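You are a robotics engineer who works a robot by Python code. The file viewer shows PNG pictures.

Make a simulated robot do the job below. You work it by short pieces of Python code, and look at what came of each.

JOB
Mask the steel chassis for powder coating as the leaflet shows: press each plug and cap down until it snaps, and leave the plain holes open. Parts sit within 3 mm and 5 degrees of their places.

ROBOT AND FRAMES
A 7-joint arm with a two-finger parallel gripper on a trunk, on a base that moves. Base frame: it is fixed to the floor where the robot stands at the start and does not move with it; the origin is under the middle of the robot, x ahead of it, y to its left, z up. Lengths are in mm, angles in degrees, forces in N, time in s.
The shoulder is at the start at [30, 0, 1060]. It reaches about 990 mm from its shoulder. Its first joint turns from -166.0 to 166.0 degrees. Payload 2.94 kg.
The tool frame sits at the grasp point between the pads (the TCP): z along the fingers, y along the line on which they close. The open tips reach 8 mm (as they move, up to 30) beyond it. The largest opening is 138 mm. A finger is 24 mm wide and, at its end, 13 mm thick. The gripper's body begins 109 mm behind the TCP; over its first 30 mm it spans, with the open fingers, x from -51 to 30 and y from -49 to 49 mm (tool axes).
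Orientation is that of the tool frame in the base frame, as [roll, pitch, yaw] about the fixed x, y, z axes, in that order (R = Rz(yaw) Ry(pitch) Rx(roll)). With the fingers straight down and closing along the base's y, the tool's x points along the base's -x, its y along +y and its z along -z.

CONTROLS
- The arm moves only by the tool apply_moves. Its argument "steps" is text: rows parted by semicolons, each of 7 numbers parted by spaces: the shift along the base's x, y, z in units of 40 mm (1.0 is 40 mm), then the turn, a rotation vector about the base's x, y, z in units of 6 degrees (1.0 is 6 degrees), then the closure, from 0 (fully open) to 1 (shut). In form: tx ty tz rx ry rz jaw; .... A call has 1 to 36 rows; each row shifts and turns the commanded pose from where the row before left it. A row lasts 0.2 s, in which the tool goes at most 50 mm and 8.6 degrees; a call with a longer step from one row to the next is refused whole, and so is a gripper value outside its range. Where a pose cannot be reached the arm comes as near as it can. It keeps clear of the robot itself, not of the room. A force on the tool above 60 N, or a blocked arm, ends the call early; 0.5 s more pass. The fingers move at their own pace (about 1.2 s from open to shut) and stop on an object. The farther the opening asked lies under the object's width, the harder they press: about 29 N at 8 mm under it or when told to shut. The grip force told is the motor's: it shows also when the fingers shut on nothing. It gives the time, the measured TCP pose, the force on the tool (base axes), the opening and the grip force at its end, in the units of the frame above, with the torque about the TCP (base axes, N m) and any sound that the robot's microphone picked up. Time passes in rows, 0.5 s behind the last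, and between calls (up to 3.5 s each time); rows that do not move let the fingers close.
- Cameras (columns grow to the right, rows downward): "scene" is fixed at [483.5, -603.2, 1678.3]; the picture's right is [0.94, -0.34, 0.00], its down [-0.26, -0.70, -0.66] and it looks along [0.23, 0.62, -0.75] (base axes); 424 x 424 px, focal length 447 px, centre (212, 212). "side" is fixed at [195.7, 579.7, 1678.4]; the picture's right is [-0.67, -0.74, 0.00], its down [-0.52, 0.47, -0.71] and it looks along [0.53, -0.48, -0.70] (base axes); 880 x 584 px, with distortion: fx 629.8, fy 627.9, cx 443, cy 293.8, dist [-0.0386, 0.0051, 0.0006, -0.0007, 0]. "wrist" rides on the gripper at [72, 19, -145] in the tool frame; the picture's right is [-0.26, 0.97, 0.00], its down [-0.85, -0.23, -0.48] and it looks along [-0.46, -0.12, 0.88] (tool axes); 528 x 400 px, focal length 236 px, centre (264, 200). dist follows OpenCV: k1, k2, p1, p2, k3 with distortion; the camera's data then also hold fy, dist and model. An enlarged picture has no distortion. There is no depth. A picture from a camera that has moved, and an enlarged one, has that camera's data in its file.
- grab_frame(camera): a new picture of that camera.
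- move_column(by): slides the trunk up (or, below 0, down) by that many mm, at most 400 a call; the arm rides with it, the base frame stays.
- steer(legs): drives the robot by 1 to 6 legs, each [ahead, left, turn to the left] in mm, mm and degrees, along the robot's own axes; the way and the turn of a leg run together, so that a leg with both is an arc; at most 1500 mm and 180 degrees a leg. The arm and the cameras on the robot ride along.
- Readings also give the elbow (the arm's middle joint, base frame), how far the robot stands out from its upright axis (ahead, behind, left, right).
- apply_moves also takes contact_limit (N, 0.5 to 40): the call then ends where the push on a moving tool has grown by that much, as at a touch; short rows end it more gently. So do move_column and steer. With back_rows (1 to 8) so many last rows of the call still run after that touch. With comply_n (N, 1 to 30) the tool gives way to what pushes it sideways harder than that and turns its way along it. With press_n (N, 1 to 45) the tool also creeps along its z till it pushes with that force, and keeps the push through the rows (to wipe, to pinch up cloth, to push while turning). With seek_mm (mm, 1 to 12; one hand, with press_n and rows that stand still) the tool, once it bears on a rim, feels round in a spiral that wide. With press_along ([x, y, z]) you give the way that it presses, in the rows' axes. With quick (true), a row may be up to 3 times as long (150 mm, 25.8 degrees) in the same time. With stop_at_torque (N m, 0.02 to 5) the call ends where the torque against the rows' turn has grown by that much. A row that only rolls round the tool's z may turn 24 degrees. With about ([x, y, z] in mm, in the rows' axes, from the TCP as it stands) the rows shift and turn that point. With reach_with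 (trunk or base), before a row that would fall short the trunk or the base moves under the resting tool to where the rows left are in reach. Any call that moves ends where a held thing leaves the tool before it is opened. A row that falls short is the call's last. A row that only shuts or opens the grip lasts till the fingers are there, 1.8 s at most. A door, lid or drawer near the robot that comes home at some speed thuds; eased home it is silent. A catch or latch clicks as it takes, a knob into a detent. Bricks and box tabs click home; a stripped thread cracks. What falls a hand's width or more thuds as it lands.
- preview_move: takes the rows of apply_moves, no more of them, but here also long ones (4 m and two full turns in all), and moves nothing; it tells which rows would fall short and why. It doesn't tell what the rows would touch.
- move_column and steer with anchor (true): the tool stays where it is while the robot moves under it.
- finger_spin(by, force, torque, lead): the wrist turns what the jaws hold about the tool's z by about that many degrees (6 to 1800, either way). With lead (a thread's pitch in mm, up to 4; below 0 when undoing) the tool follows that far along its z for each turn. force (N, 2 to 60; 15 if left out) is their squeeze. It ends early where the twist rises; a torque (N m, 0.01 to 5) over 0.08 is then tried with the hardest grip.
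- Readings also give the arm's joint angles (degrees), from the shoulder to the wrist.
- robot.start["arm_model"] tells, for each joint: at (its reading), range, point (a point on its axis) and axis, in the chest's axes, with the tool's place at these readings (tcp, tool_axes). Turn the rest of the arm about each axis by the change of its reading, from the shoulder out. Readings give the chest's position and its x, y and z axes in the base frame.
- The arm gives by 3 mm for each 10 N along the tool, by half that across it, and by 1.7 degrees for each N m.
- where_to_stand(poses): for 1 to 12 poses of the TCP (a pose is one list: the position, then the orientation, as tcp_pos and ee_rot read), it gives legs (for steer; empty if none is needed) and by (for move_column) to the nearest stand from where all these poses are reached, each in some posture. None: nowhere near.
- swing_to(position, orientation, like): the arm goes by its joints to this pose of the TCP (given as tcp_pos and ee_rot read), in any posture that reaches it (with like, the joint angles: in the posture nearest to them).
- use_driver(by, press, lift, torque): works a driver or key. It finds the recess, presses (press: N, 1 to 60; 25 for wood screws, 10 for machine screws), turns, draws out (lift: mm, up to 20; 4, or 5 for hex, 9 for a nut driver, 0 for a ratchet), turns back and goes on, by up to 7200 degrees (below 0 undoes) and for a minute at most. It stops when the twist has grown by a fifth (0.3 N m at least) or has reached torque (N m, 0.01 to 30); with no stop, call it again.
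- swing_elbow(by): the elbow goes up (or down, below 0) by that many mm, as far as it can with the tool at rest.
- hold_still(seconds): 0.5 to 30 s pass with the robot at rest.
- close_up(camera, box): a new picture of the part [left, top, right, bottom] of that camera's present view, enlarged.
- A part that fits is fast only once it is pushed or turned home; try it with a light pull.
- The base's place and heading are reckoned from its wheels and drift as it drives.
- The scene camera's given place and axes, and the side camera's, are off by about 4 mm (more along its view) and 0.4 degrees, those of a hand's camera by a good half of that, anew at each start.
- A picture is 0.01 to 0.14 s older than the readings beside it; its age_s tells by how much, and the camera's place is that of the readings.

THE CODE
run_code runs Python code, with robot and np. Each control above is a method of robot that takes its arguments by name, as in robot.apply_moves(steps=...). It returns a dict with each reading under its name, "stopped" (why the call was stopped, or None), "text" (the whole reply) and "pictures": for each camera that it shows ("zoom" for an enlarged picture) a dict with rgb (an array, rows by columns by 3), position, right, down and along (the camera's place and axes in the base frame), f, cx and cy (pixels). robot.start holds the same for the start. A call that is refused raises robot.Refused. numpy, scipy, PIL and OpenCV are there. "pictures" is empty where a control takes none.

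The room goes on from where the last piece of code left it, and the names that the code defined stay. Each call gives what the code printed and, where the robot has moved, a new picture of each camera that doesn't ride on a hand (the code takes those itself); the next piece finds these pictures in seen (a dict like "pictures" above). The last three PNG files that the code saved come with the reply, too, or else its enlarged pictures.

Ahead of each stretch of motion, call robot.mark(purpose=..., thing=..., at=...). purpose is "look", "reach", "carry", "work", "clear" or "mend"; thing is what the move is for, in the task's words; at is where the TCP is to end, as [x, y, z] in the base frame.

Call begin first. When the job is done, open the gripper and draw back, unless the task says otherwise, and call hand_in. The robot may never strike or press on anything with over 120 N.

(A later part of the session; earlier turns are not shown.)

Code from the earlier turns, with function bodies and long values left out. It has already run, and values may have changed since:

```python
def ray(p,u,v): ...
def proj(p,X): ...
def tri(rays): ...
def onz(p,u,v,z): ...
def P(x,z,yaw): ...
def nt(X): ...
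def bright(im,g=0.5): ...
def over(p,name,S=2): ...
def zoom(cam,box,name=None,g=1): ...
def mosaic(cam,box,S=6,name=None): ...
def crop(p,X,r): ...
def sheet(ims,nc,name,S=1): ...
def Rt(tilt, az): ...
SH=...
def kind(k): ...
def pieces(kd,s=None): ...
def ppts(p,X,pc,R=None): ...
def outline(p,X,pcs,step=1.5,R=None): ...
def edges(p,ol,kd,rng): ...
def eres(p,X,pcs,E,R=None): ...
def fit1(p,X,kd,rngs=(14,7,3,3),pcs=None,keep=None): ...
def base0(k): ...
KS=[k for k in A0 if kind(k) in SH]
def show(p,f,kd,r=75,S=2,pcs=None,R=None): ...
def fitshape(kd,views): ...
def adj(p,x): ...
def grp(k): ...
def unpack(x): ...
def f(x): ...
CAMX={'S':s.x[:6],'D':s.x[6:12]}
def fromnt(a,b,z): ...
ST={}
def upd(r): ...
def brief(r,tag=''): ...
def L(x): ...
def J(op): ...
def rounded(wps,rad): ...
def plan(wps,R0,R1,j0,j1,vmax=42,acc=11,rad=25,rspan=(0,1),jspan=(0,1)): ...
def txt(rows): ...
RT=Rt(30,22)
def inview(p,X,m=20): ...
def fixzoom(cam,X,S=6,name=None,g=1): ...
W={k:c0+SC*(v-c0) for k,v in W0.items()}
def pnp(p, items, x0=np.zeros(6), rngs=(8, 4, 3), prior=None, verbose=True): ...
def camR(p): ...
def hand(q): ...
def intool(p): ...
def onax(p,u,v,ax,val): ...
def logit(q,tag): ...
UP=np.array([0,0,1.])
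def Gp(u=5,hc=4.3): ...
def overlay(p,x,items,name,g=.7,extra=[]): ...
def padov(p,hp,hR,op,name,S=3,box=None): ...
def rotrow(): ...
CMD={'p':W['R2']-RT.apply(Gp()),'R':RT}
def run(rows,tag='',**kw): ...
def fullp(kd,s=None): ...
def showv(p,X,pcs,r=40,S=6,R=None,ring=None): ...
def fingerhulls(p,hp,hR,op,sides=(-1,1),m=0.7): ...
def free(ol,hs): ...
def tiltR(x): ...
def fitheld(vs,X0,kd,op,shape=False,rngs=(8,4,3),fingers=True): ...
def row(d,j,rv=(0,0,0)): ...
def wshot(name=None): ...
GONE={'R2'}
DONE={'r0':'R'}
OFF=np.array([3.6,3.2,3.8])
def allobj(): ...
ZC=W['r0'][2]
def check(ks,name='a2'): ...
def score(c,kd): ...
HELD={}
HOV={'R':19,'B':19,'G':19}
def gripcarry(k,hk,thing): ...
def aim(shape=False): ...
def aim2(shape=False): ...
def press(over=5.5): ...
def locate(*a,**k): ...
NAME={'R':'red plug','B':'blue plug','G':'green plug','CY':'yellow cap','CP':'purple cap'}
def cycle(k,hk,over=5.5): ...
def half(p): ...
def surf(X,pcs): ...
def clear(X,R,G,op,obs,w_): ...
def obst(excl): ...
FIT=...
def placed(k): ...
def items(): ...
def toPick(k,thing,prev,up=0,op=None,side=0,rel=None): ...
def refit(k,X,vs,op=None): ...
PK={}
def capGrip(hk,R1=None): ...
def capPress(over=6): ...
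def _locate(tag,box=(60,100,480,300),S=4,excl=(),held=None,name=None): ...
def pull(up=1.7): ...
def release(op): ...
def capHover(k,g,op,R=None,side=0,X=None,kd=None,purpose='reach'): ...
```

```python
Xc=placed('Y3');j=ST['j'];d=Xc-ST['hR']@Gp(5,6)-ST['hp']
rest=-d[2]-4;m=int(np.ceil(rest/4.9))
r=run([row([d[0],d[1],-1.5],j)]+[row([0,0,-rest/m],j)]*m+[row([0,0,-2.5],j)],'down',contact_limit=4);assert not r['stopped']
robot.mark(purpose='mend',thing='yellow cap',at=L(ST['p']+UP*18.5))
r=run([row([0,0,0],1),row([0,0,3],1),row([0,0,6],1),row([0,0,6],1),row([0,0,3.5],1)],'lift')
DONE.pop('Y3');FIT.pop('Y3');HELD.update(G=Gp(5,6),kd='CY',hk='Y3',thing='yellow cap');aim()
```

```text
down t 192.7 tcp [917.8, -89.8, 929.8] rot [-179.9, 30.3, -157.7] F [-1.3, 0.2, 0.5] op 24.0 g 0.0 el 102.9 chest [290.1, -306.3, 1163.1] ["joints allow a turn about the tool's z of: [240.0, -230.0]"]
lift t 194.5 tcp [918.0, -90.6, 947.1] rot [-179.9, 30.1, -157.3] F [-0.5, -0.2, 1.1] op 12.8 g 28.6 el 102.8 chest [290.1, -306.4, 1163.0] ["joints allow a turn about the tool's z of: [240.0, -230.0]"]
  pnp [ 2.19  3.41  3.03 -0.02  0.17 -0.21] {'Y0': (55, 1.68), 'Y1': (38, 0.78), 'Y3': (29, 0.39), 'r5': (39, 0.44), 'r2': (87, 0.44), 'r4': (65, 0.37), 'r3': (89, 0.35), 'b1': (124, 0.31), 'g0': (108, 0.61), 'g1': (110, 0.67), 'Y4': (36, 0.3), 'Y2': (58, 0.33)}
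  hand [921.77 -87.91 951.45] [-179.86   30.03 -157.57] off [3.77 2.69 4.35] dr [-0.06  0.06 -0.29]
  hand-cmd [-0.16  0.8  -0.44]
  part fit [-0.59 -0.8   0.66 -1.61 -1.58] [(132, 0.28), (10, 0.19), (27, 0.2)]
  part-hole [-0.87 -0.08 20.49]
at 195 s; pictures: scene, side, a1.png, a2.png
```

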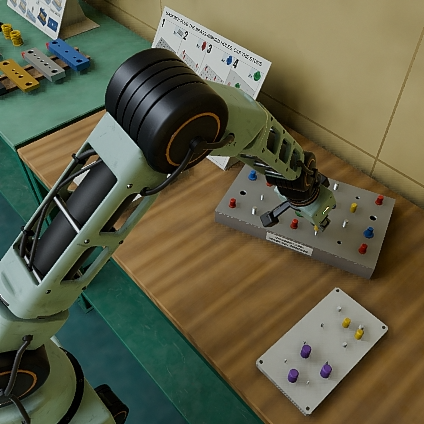

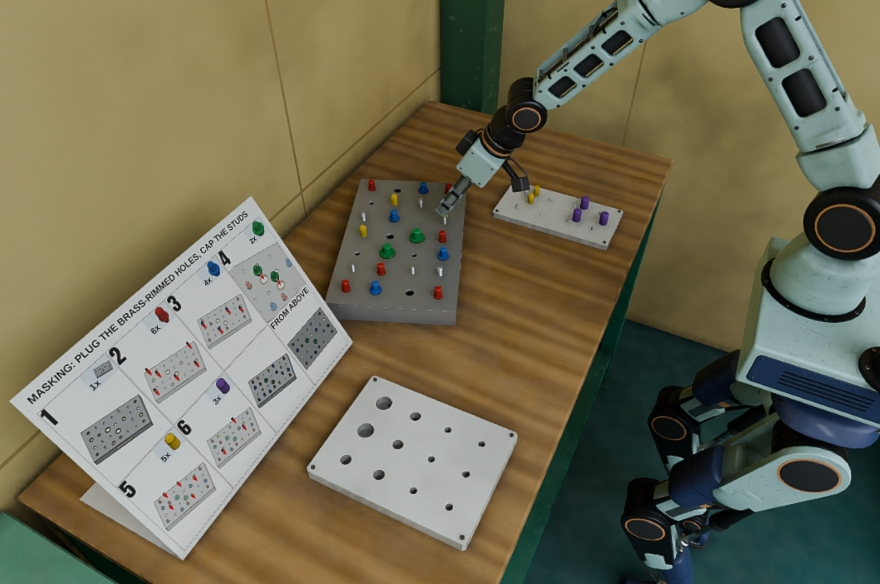

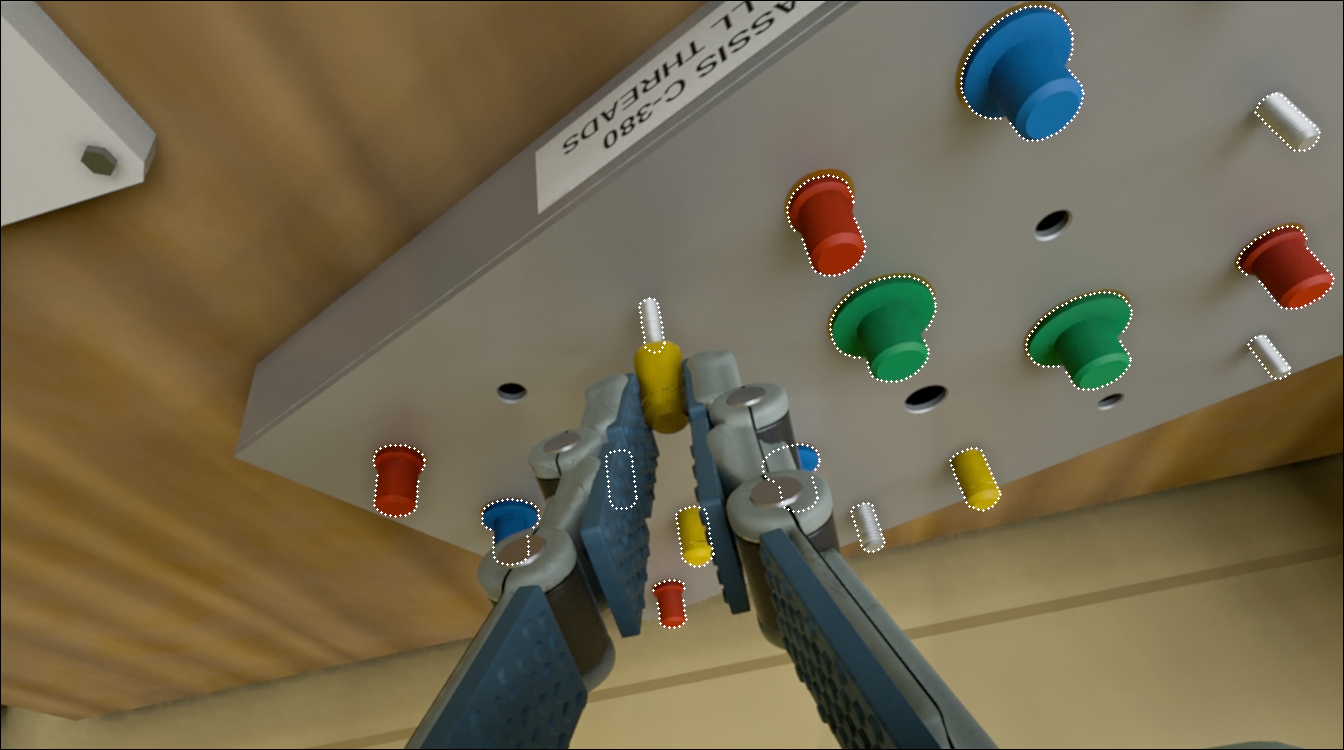

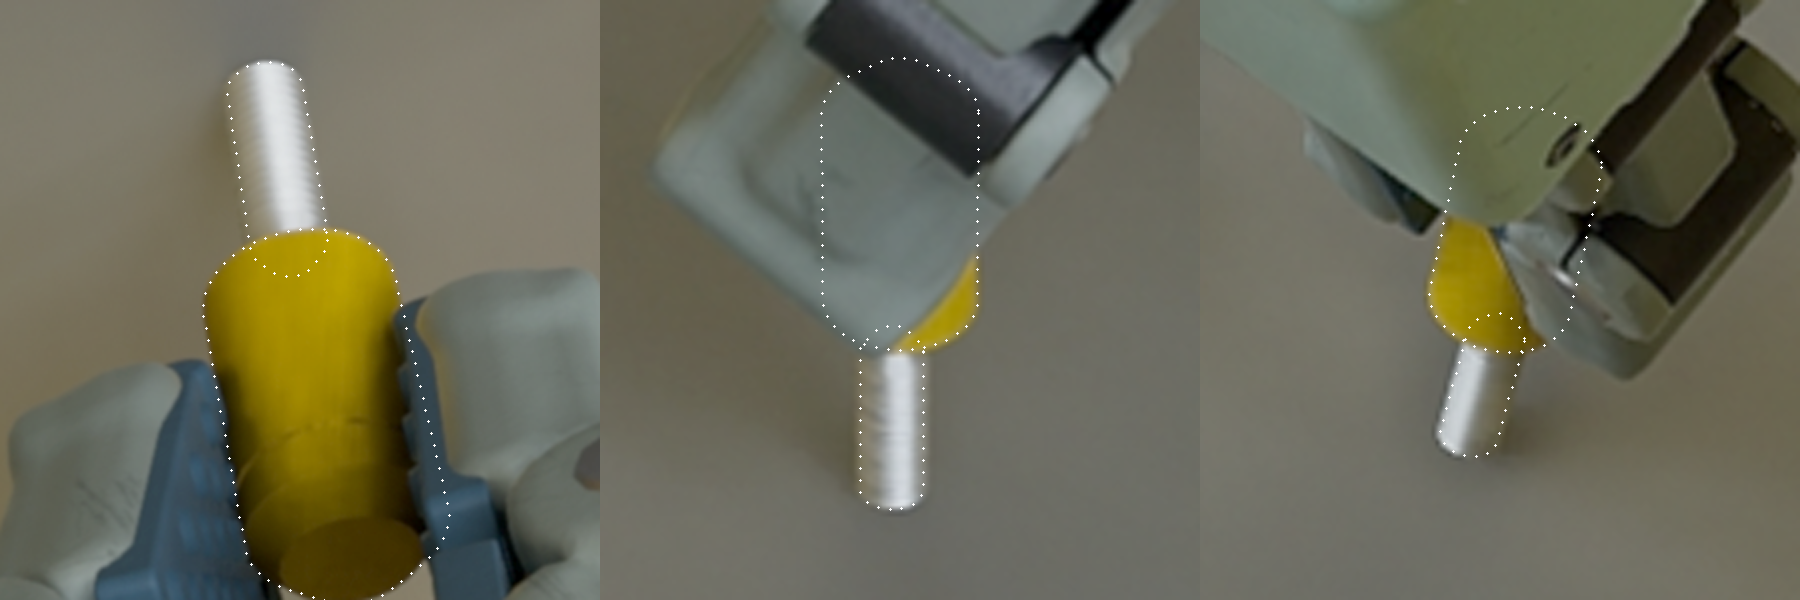

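```python
capPress();pull(1.2);release(24)
capHover('CY3',(5,6.5),19,side=0.5);check(['Y3','Y2'],'a2')
```

```text
enter t 195.5 tcp [918.7, -90.7, 937.1] rot [-179.9, 30.1, -157.4] F [-0.7, 0.9, -0.1] op 12.8 g 29.0 el 102.7 chest [290.2, -306.3, 1163.0] ["joints allow a turn about the tool's z of: [240.0, -230.0]"]
press t 196.7 tcp [918.9, -91.3, 927.9] rot [-179.8, 30.8, -157.3] F [-1.9, -2.0, 14.9] op 12.8 g 28.9 el 102.9 chest [290.2, -307.2, 1164.8] ["joints allow a turn about the tool's z of: [240.0, -230.0]", 'heard: snap']
  left 1.29
pull t 197.3 tcp [919.2, -91.4, 928.0] rot [-179.9, 30.3, -157.4] F [1.3, -0.5, -1.9] op 12.8 g 28.2 el 102.9 chest [292.2, -306.3, 1162.5] ["joints allow a turn about the tool's z of: [240.0, -230.0]"]
  rose 0.1
open t 197.8 tcp [919.3, -91.0, 928.4] rot [180.0, 30.3, -157.4] F [0.1, 0.4, 0.1] op 23.7 g 0.1 el 102.8 chest [291.8, -306.3, 1162.8] ["joints allow a turn about the tool's z of: [240.0, -230.0]"]
every row is in reach 13
reach t 200.7 tcp [873.5, -301.0, 921.9] rot [-179.9, 30.3, -157.4] F [0.3, -0.5, 0.4] op 18.7 g 0.1 el 116.7 chest [291.9, -306.3, 1162.8] ["joints allow a turn about the tool's z of: [280.0, -210.0]"]
[56.2, 38.0, 31.8, 116.7, -29.7, 4.5, -5.8]
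  pnp [ 3.12  3.43  3.43 -0.12  0.16 -0.25] {'P1': (31, 0.83), 'CY3': (103, 0.24), 'CY4': (93, 0.33), 'b2': (82, 0.54), 'Y2': (25, 0.08), 'Y3': (92, 0.3)}
  hand [ 876.42 -298.18  926.36] [-179.93   30.08 -157.74] off [2.92 2.82 4.46] dr [-0.06  0.22 -0.32]
  hand-cmd [-1.52 -0.33  0.27]
CP0 moved [-0.09  0.24] [0, 120] 0.1
CP1 moved [-0.1   0.21] [0, 119] 0.16
CP2 moved [-0.11  0.23] [0, 117] 0.13
CY3 moved [-0.01  0.03] [155, 52] 0.19
CY4 moved [ 0.06 -0.03] [138, 20] 0.18
  err [ 1.52  0.33 -0.27]
Y3  part fit [ 0.13 -0.06  0.62 -0.03 -0.55] [(130, 0.13), (111, 0.12)]
Y2  part fit [ 0.02 -0.07  0.76 -0.2  -0.31] [(132, 0.15), (103, 0.12)]
at 201 s; pictures: scene, side, a1.png, a2.png
```

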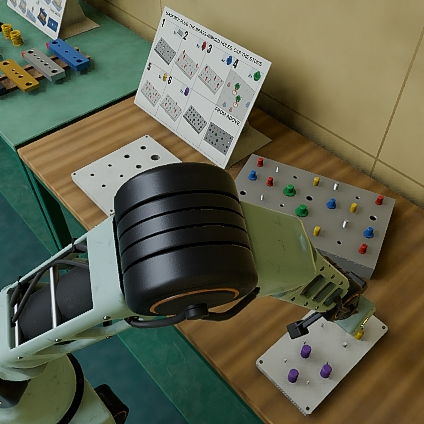

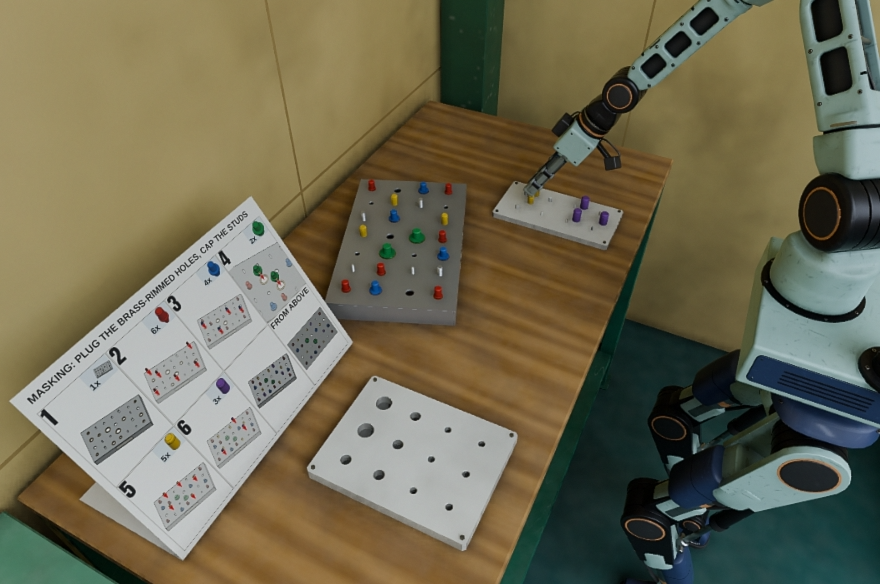

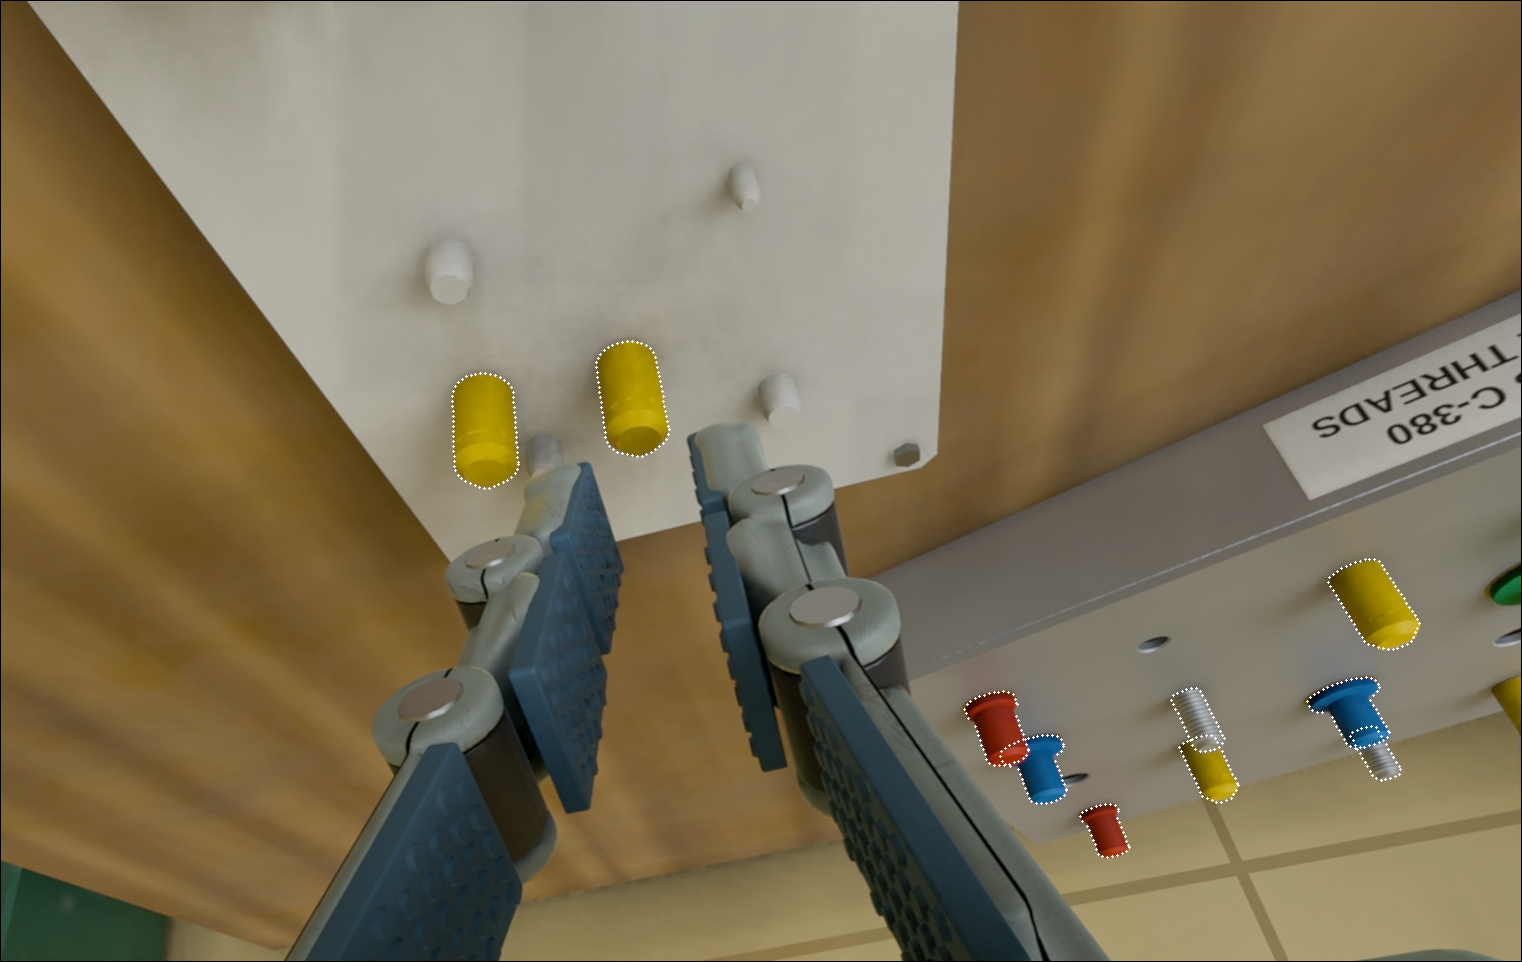

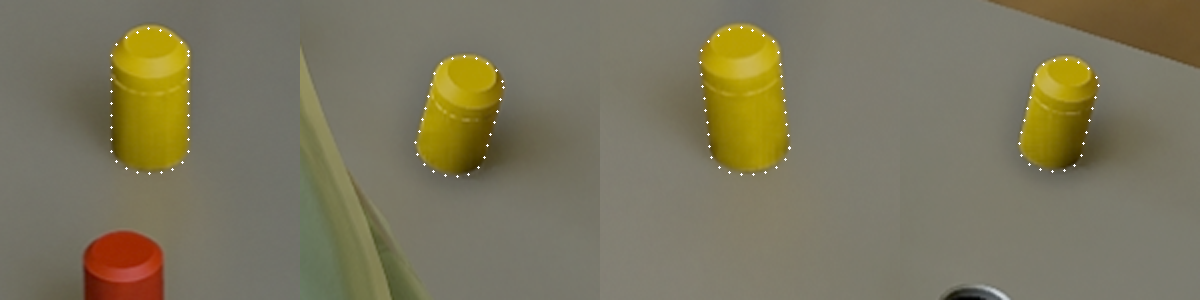

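```python
FIT['Y3']=[.13,-.06,.62,-.03,-.55];FIT['Y2']=[.02,-.07,.76,-.2,-.31]
def capGrip(hk,R1=None):
    k,g,R=PK['k'],PK['g'],PK['R'];kd=kind(k);R1=R1 or RT;j=ST['j']
    sv=ST['hR'][:,1]*PK['side'];d=W[k]-ST['hR']@Gp(*g)+sv-ST['hp'];assert np.linalg.norm(d[:2])<3
    rest=-d[2]-1.5-2.5;m=int(np.ceil(rest/4.9))
    r=run([row([d[0],d[1],-1.5],j)]+[row([0,0,-rest/m],j)]*m+[row([0,0,-2.5],j)],'down',contact_limit=4)
    assert not r['stopped']
    q=locate(k+'at',(140,70,400,250),name='a3');Xc=refit(k,W[k],[q])
    e=Xc-ST['hR']@Gp(*g)-ST['hp'];print('  err',e);assert np.linalg.norm(e)<2.5
    if np.linalg.norm(e)<1.3: e=e*0
    G=ST['hR'].T@(Xc-ST['hp']-e);G[1]=0.4
    r=run(([row(e,j)] if e.any() else [])+[row([0,0,0],1)],'grip')
    assert abs(r['opening']-2*SH[kd][0])<2.5,'grip'
    GONE.add(k);HELD.update(G=G,kd=kd,hk=hk,thing=NAME[kd])
    hR1=(R1*CMD['R'].inv()).as_matrix()@ST['hR']
    tgt=W[hk]-hR1@G+UP*HOV[kd];p0=CMD['p'].copy();zc=ZC+48-(hR1@G)[2]
    robot.mark(purpose='carry',thing=NAME[kd],at=L(tgt-UP*HOV[kd]-OFF))
    rows=plan([p0,[*p0[:2],zc],[*tgt[:2],zc],tgt],CMD['R'],R1,1,1,rad=[(35,40),(35,20)],acc=8,vmax=34,rspan=(.2,.85))
    pv=robot.preview_move(steps=txt(rows))['text'];print(pv,len(rows));assert 'every row' in pv
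    r=run(rows,'carry');CMD['R']=R1;print(r['joint angles']);aim()
    import os;os.replace('a1.png','last_view.img')
capGrip('Y1')
```

```text
down t 202.3 tcp [874.2, -300.3, 900.2] rot [-179.8, 30.3, -157.4] F [-0.1, 0.4, 0.1] op 18.7 g 0.1 el 116.1 chest [292.0, -306.3, 1162.7] ["joints allow a turn about the tool's z of: [290.0, -210.0]"]
  pnp [ 2.09  3.12  4.   -0.    0.16 -0.24] {'CY3': (102, 0.21), 'CY4': (48, 0.23)}
  hand [ 878.82 -297.44  903.96] [-179.89   30.08 -157.72] off [4.62 2.86 3.76] dr [-0.01  0.23 -0.27]
  hand-cmd [ 0.34  0.29 -0.21]
CY3 moved [-0.    0.02] [154] 0.2
  err [-0.77 -0.84  0.32]
grip t 203.1 tcp [874.2, -300.3, 900.3] rot [-179.8, 30.3, -157.4] F [0.0, 0.3, -0.2] op 13.2 g 28.8 el 116.1 chest [291.9, -306.3, 1162.8] ['mean force: [-0.25, -0.31, 0.04]', "joints allow a turn about the tool's z of: [290.0, -210.0]"]
every row is in reach 20
carry t 207.5 tcp [928.9, 128.0, 948.7] rot [-179.8, 30.2, -157.4] F [-0.3, -0.2, -1.1] op 13.2 g 28.9 el 73.8 chest [291.7, -306.8, 1163.7] ["joints allow a turn about the tool's z of: [190.0, -230.0]"]
[-10.4, 52.0, 8.4, 73.8, -30.1, 27.8, 37.1]
  pnp [ 3.59  3.99  3.79  0.03  0.06 -0.2 ] {'Y1': (34, 0.47), 'P1': (43, 0.56), 'r5': (55, 0.51), 'r1': (87, 0.43), 'r2': (97, 0.54), 'b2': (93, 0.43), 'b0': (89, 0.78), 'g0': (137, 0.84), 'g1': (87, 0.53), 'Y4': (74, 0.34), 'Y2': (69, 0.3)}
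  hand [932.9  130.58 952.74] [-179.85   30.08 -157.65] off [4.   2.58 4.04] dr [-0.01  0.13 -0.22]
  hand-cmd [ 1.46 -0.03 -0.56]
  part fit [-0.24 -0.36  0.67 -0.64 -1.45] [(136, 0.15), (32, 0.08), (32, 0.11)]
  part-hole [ 1.22 -0.41 21.61]
at 208 s; pictures: scene, side, a3.png, a2.png
```

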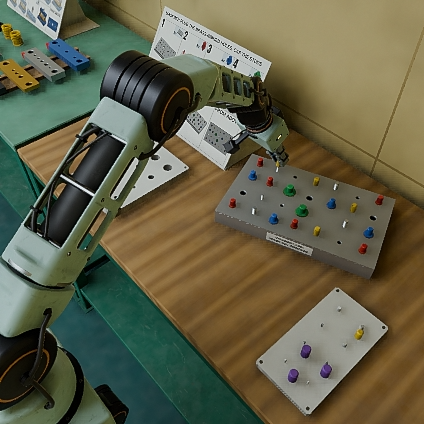

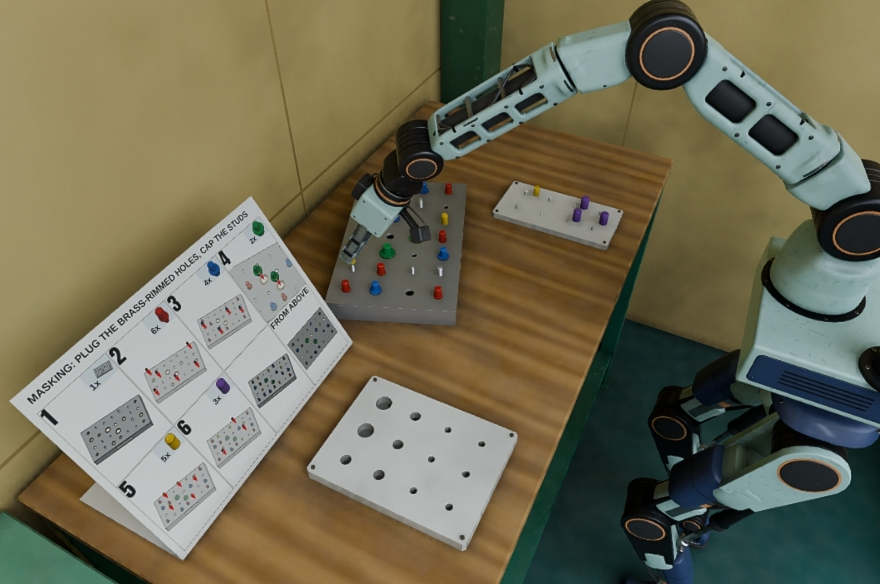

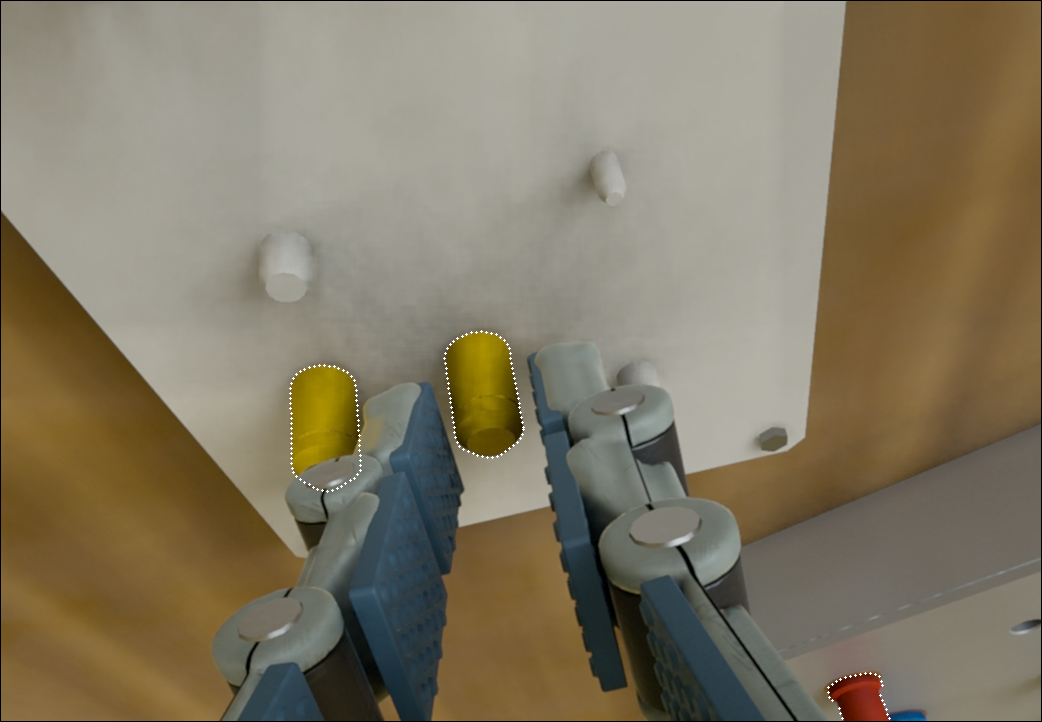

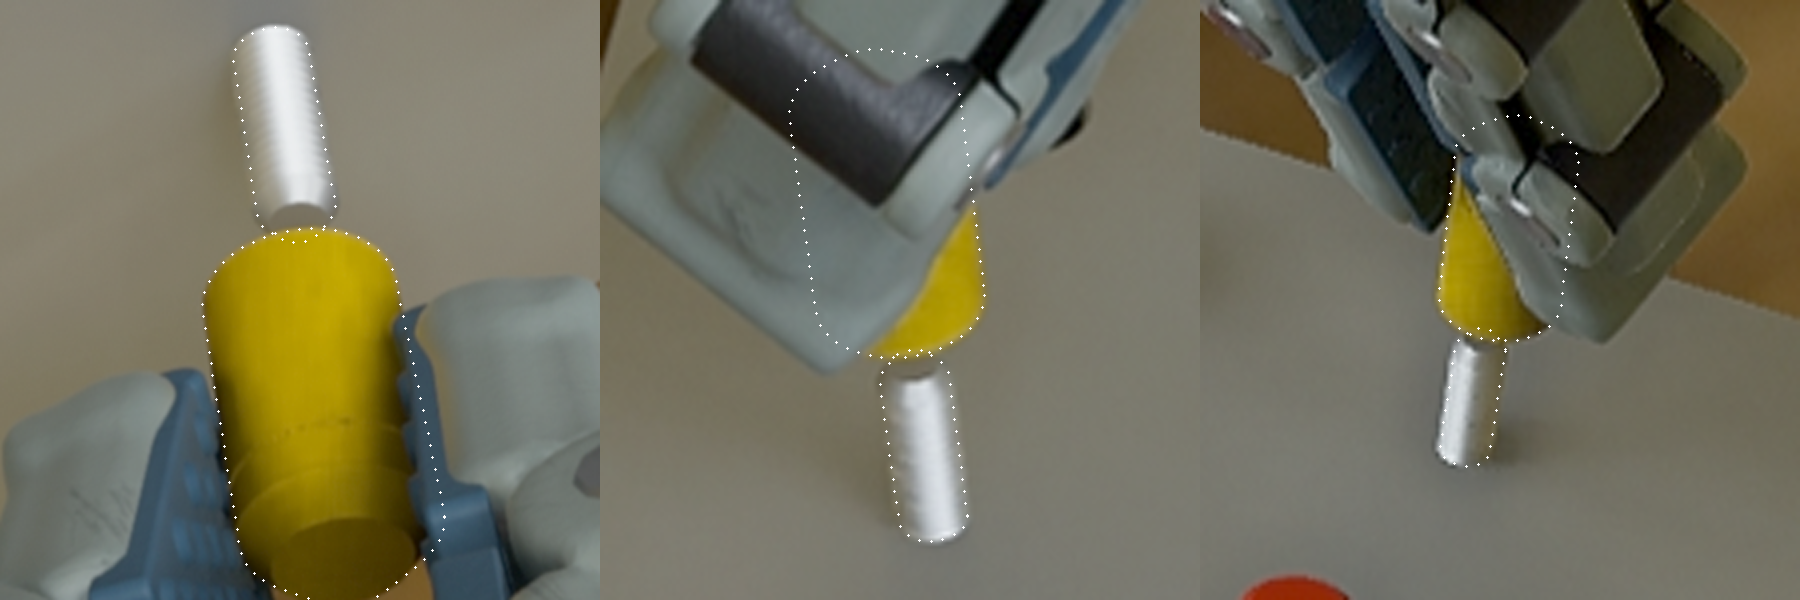

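```python
capPress();pull(1.7);release(24)
capHover('CY4',(5,6.5),24);check(['Y1'],'a2')
```

```text
enter t 208.5 tcp [926.8, 128.7, 938.2] rot [-179.9, 30.3, -157.5] F [0.6, 0.4, -0.1] op 13.2 g 29.1 el 74.1 chest [291.6, -306.9, 1163.7] ["joints allow a turn about the tool's z of: [190.0, -230.0]"]
press t 209.8 tcp [927.2, 128.2, 928.3] rot [-179.9, 30.8, -157.5] F [-1.9, -1.8, 12.2] op 13.2 g 29.1 el 74.4 chest [290.7, -307.5, 1163.4] ["joints allow a turn about the tool's z of: [190.0, -230.0]", 'heard: snap']
  left 1.21
pull t 210.5 tcp [927.4, 128.3, 928.4] rot [-179.7, 30.3, -157.5] F [0.7, -0.1, -2.7] op 13.2 g 28.7 el 74.3 chest [291.8, -306.5, 1164.1] ["joints allow a turn about the tool's z of: [190.0, -230.0]"]
  rose 0.1
open t 211.0 tcp [927.8, 127.9, 929.7] rot [180.0, 30.2, -157.5] F [0.4, 0.3, 0.4] op 24.0 g 0.0 el 74.1 chest [291.4, -306.8, 1164.4] ["joints allow a turn about the tool's z of: [190.0, -230.0]"]
every row is in reach 20
reach t 215.4 tcp [883.5, -331.1, 920.7] rot [180.0, 30.2, -157.5] F [-0.5, 0.6, -0.2] op 24.0 g 0.1 el 113.6 chest [292.5, -306.3, 1163.0] ["joints allow a turn about the tool's z of: [270.0, -200.0]"]
[62.3, 40.9, 35.7, 113.6, -31.2, 7.7, -8.9]
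  pnp [ 2.03  2.42  4.46  0.01  0.15 -0.38] {'P1': (36, 0.65), 'P2': (52, 0.83), 'CY4': (104, 0.19), 'b2': (84, 0.46), 'Y3': (66, 0.18)}
  hand [ 886.54 -327.4   925.9 ] [ 179.95   29.97 -157.84] off [3.04 3.7  5.2 ] dr [-0.05  0.23 -0.31]
  hand-cmd [-1.53  0.94 -0.18]
CP0 moved [-0.08  0.23] [0, 120] 0.1
CP1 moved [-0.1   0.22] [0, 119] 0.16
CP2 moved [-0.11  0.23] [0, 117] 0.13
CY4 moved [0.03 0.01] [155, 47] 0.17
  err [ 1.53 -0.94  0.18]
Y1  part fit [-0.09 -0.01  0.72 -0.1  -0.17] [(139, 0.12), (100, 0.13)]
at 215 s; pictures: scene, side, a1.png, a2.png
```

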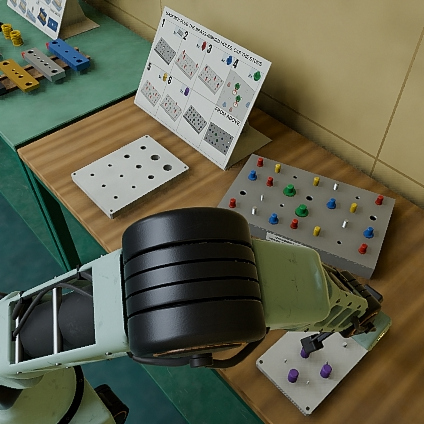

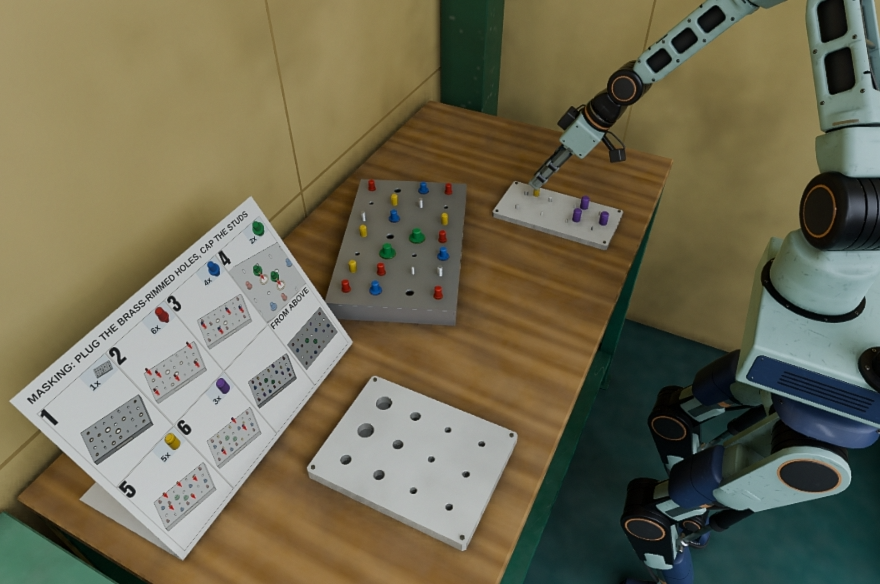

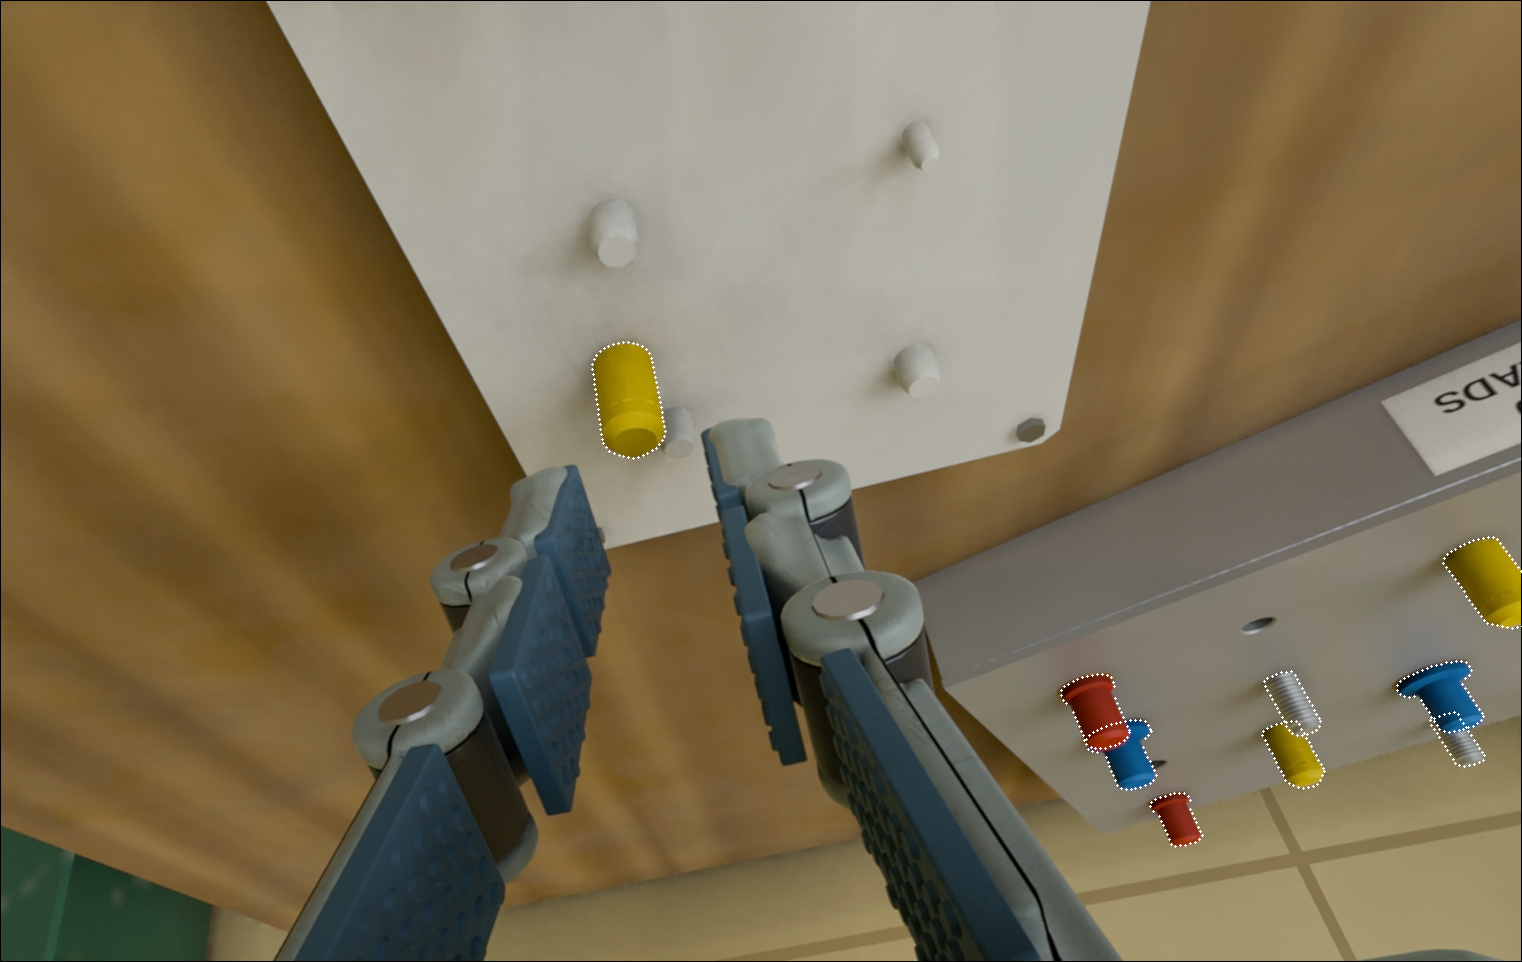

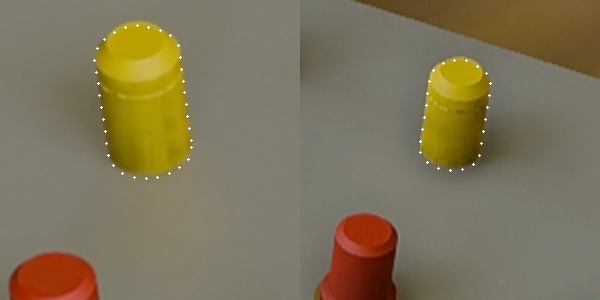

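```python
FIT['Y1']=[-.09,-.01,.72,-.1,-.17]
capGrip('Y0')
gone=['CY0','CY1','CY2','CY3','CY4']
for order in [['CP2','CP1','CP0'],['CP1','CP2','CP0'],['CP0','CP1','CP2']]:
    g2=list(gone)
    for k in order:
        g2.append(k);print(k,[(az,)+clear(W[k],Rt(30,az),Gp(5,8),28,obst(g2),17) for az in (-10,0,10,22)])
```

```text
down t 217.0 tcp [886.5, -330.5, 900.8] rot [-179.9, 30.2, -157.5] F [-0.4, 1.5, 0.2] op 24.0 g 0.1 el 112.9 chest [292.5, -306.3, 1163.0] ["joints allow a turn about the tool's z of: [280.0, -200.0]"]
  pnp [ 2.28  3.52  4.28 -0.02  0.13 -0.22] {'CY4': (112, 0.21)}
  hand [ 888.68 -328.96  905.11] [ 179.88   30.02 -157.82] off [2.18 1.54 4.31] dr [ 0.11  0.24 -0.21]
  hand-cmd [-0.04 -0.2   0.75]
CY4 moved [ 0.01 -0.  ] [168] 0.22
  err [-0.58  0.52 -0.83]
grip t 217.8 tcp [886.5, -330.5, 900.8] rot [-179.9, 30.2, -157.5] F [-0.1, -0.7, 0.3] op 12.9 g 28.9 el 112.9 chest [292.5, -306.3, 1163.0] ['mean force: [0.07, -0.18, -0.03]', "joints allow a turn about the tool's z of: [280.0, -200.0]"]
every row is in reach 18
carry t 221.8 tcp [848.7, 51.8, 950.4] rot [180.0, 30.2, -157.5] F [-0.8, -0.7, -0.3] op 12.9 g 28.6 el 102.2 chest [292.6, -306.2, 1162.9] ["joints allow a turn about the tool's z of: [210.0, -250.0]"]
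[-14.4, 37.2, -0.7, 102.2, -30.5, 12.8, 41.8]
  pnp [ 2.88  2.86  3.86 -0.12  0.08 -0.29] {'Y0': (34, 0.27), 'P0': (73, 0.64), 'P2': (38, 0.56), 'r0': (65, 0.3), 'r1': (61, 0.43), 'r4': (55, 0.75), 'r3': (80, 0.39), 'b3': (66, 0.52), 'b0': (85, 0.53), 'b1': (106, 0.51), 'g1': (97, 0.54), 'Y4': (29, 0.32), 'Y3': (77, 0.38)}
  hand [853.62  53.52 953.93] [-179.94   30.1  -157.76] off [4.92 1.72 3.53] dr [-0.09  0.08 -0.29]
  hand-cmd [ 1.16  0.49 -0.52]
  part fit [-0.95 -0.96  0.98 -0.43 -2.07] [(147, 0.2), (15, 0.08), (32, 0.11)]
  part-hole [ 0.3  -0.56 21.97]
CP2 [(-10, 4.4, 'CP1'), (0, 6.7, 'CP1'), (10, 8.8, 'peg6'), (22, 10.0, 'peg6')]
CP1 [(-10, 3.1, 'peg4'), (0, 5.0, 'peg4'), (10, 6.7, 'peg4'), (22, 8.5, 'peg4')]
CP0 [(-10, 4.0, 'peg5'), (0, 5.1, 'peg5'), (10, 6.5, 'peg5'), (22, 8.6, 'peg5')]
CP1 [(-10, 3.1, 'peg4'), (0, 5.0, 'peg4'), (10, 6.7, 'peg4'), (22, 8.5, 'peg4')]
CP2 [(-10, 6.1, 'peg6'), (0, 7.5, 'peg6'), (10, 8.8, 'peg6'), (22, 10.0, 'peg6')]
CP0 [(-10, 4.0, 'peg5'), (0, 5.1, 'peg5'), (10, 6.5, 'peg5'), (22, 8.6, 'peg5')]
CP0 [(-10, 4.0, 'peg5'), (0, 5.1, 'peg5'), (10, 6.5, 'peg5'), (22, 8.6, 'peg5')]
CP1 [(-10, 3.1, 'peg4'), (0, 5.0, 'peg4'), (10, 6.7, 'peg4'), (22, 8.5, 'peg4')]
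CP2 [(-10, 6.1, 'peg6'), (0, 7.5, 'peg6'), (10, 8.8, 'peg6'), (22, 10.0, 'peg6')]
at 222 s; pictures: scene, side, a3.png, a2.png
```

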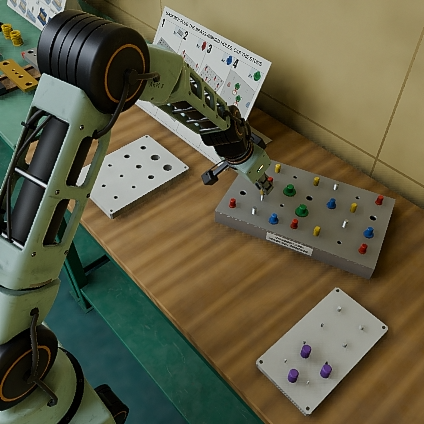

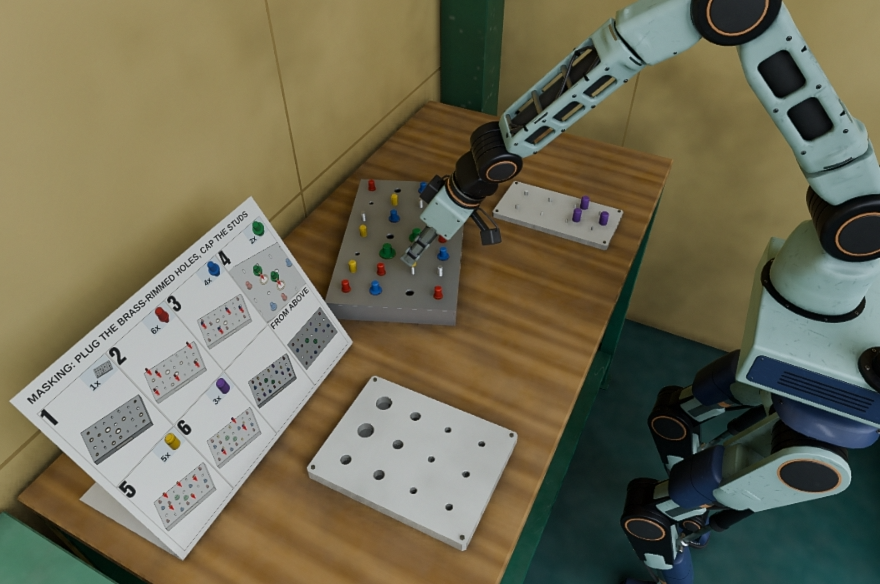

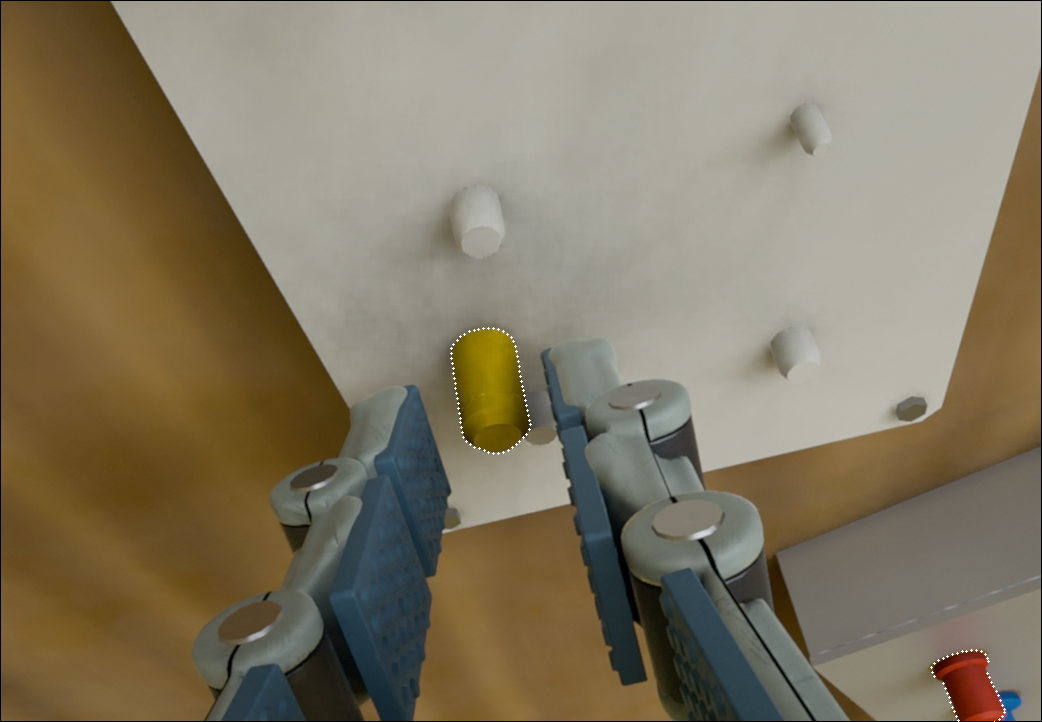

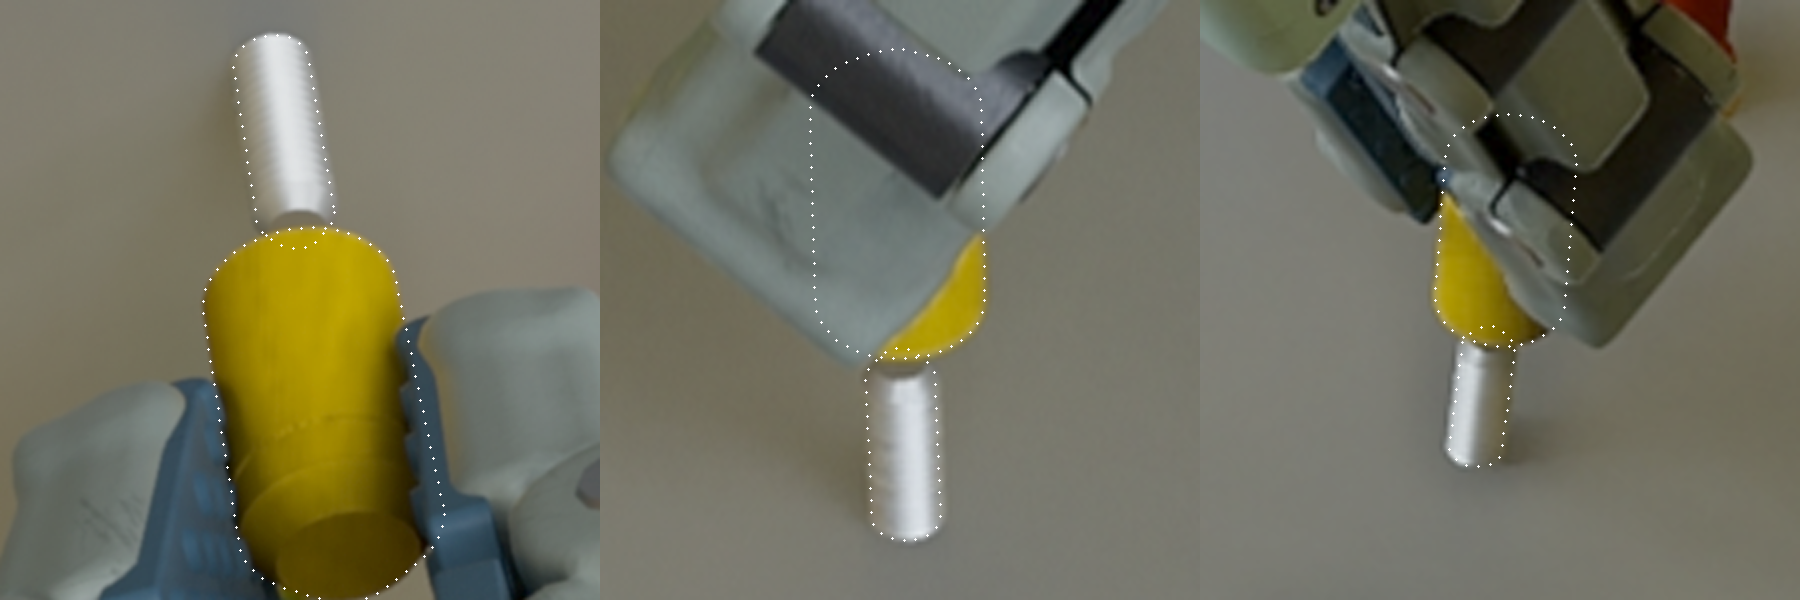

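```python
capPress(8);pull(1.3);release(28)
capHover('CP1',(5,8),28,R=Rt(30,10));check(['Y0'],'a2')
```

```text
enter t 222.8 tcp [848.8, 51.0, 938.7] rot [-179.9, 30.2, -157.5] F [0.1, -0.3, -0.2] op 12.9 g 28.9 el 102.3 chest [292.5, -306.3, 1163.0] ["joints allow a turn about the tool's z of: [210.0, -250.0]"]
press t 224.1 tcp [849.2, 50.5, 929.2] rot [179.9, 30.8, -157.7] F [-1.7, -1.6, 16.8] op 12.9 g 29.7 el 102.4 chest [289.8, -306.9, 1165.1] ["joints allow a turn about the tool's z of: [220.0, -250.0]", 'heard: snap']
  left 0.77
pull t 224.7 tcp [849.4, 50.5, 929.2] rot [179.9, 30.4, -157.6] F [2.6, -1.3, -1.4] op 12.9 g 29.1 el 102.5 chest [291.6, -306.5, 1162.8] ["joints allow a turn about the tool's z of: [220.0, -250.0]"]
  rose 0.0
open t 225.2 tcp [849.0, 50.8, 929.3] rot [179.9, 30.4, -157.6] F [-0.1, -0.1, -0.7] op 27.6 g 0.0 el 102.4 chest [291.1, -306.6, 1163.1] ["joints allow a turn about the tool's z of: [220.0, -250.0]"]
every row is in reach 18
reach t 229.3 tcp [767.3, -327.3, 927.9] rot [-179.7, 30.4, -169.3] F [-0.5, -0.3, -0.4] op 27.6 g 0.1 el 138.1 chest [291.9, -305.0, 1162.3] ["joints allow a turn about the tool's z of: [310.0, -270.0]"]
[38.6, 23.1, 6.7, 138.1, -39.2, -12.4, 19.1]
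  pnp [ 3.03  2.87  3.77  0.15  0.35 -0.17] {'P1': (33, 0.99), 'CP0': (160, 0.29), 'CP1': (130, 0.29), 'CP2': (93, 0.23), 'b2': (71, 0.54), 'Y3': (75, 0.3)}
  hand [ 771.45 -324.91  931.25] [-179.99   30.06 -169.75] off [4.15 2.39 3.35] dr [ 0.18  0.37 -0.31]
  hand-cmd [-1.21 -1.54  1.07]
CP0 moved [-0.01  0.  ] [240, 120] 0.28
CP1 moved [0.06 0.04] [194, 77] 0.19
CP2 moved [ 0.   -0.05] [140, 22] 0.11
  err [ 1.21  1.54 -1.07]
Y0  part fit [ 0.03 -0.09  0.75 -0.19 -0.31] [(138, 0.14), (104, 0.13)]
at 229 s; pictures: scene, side, a1.png, a2.png
```

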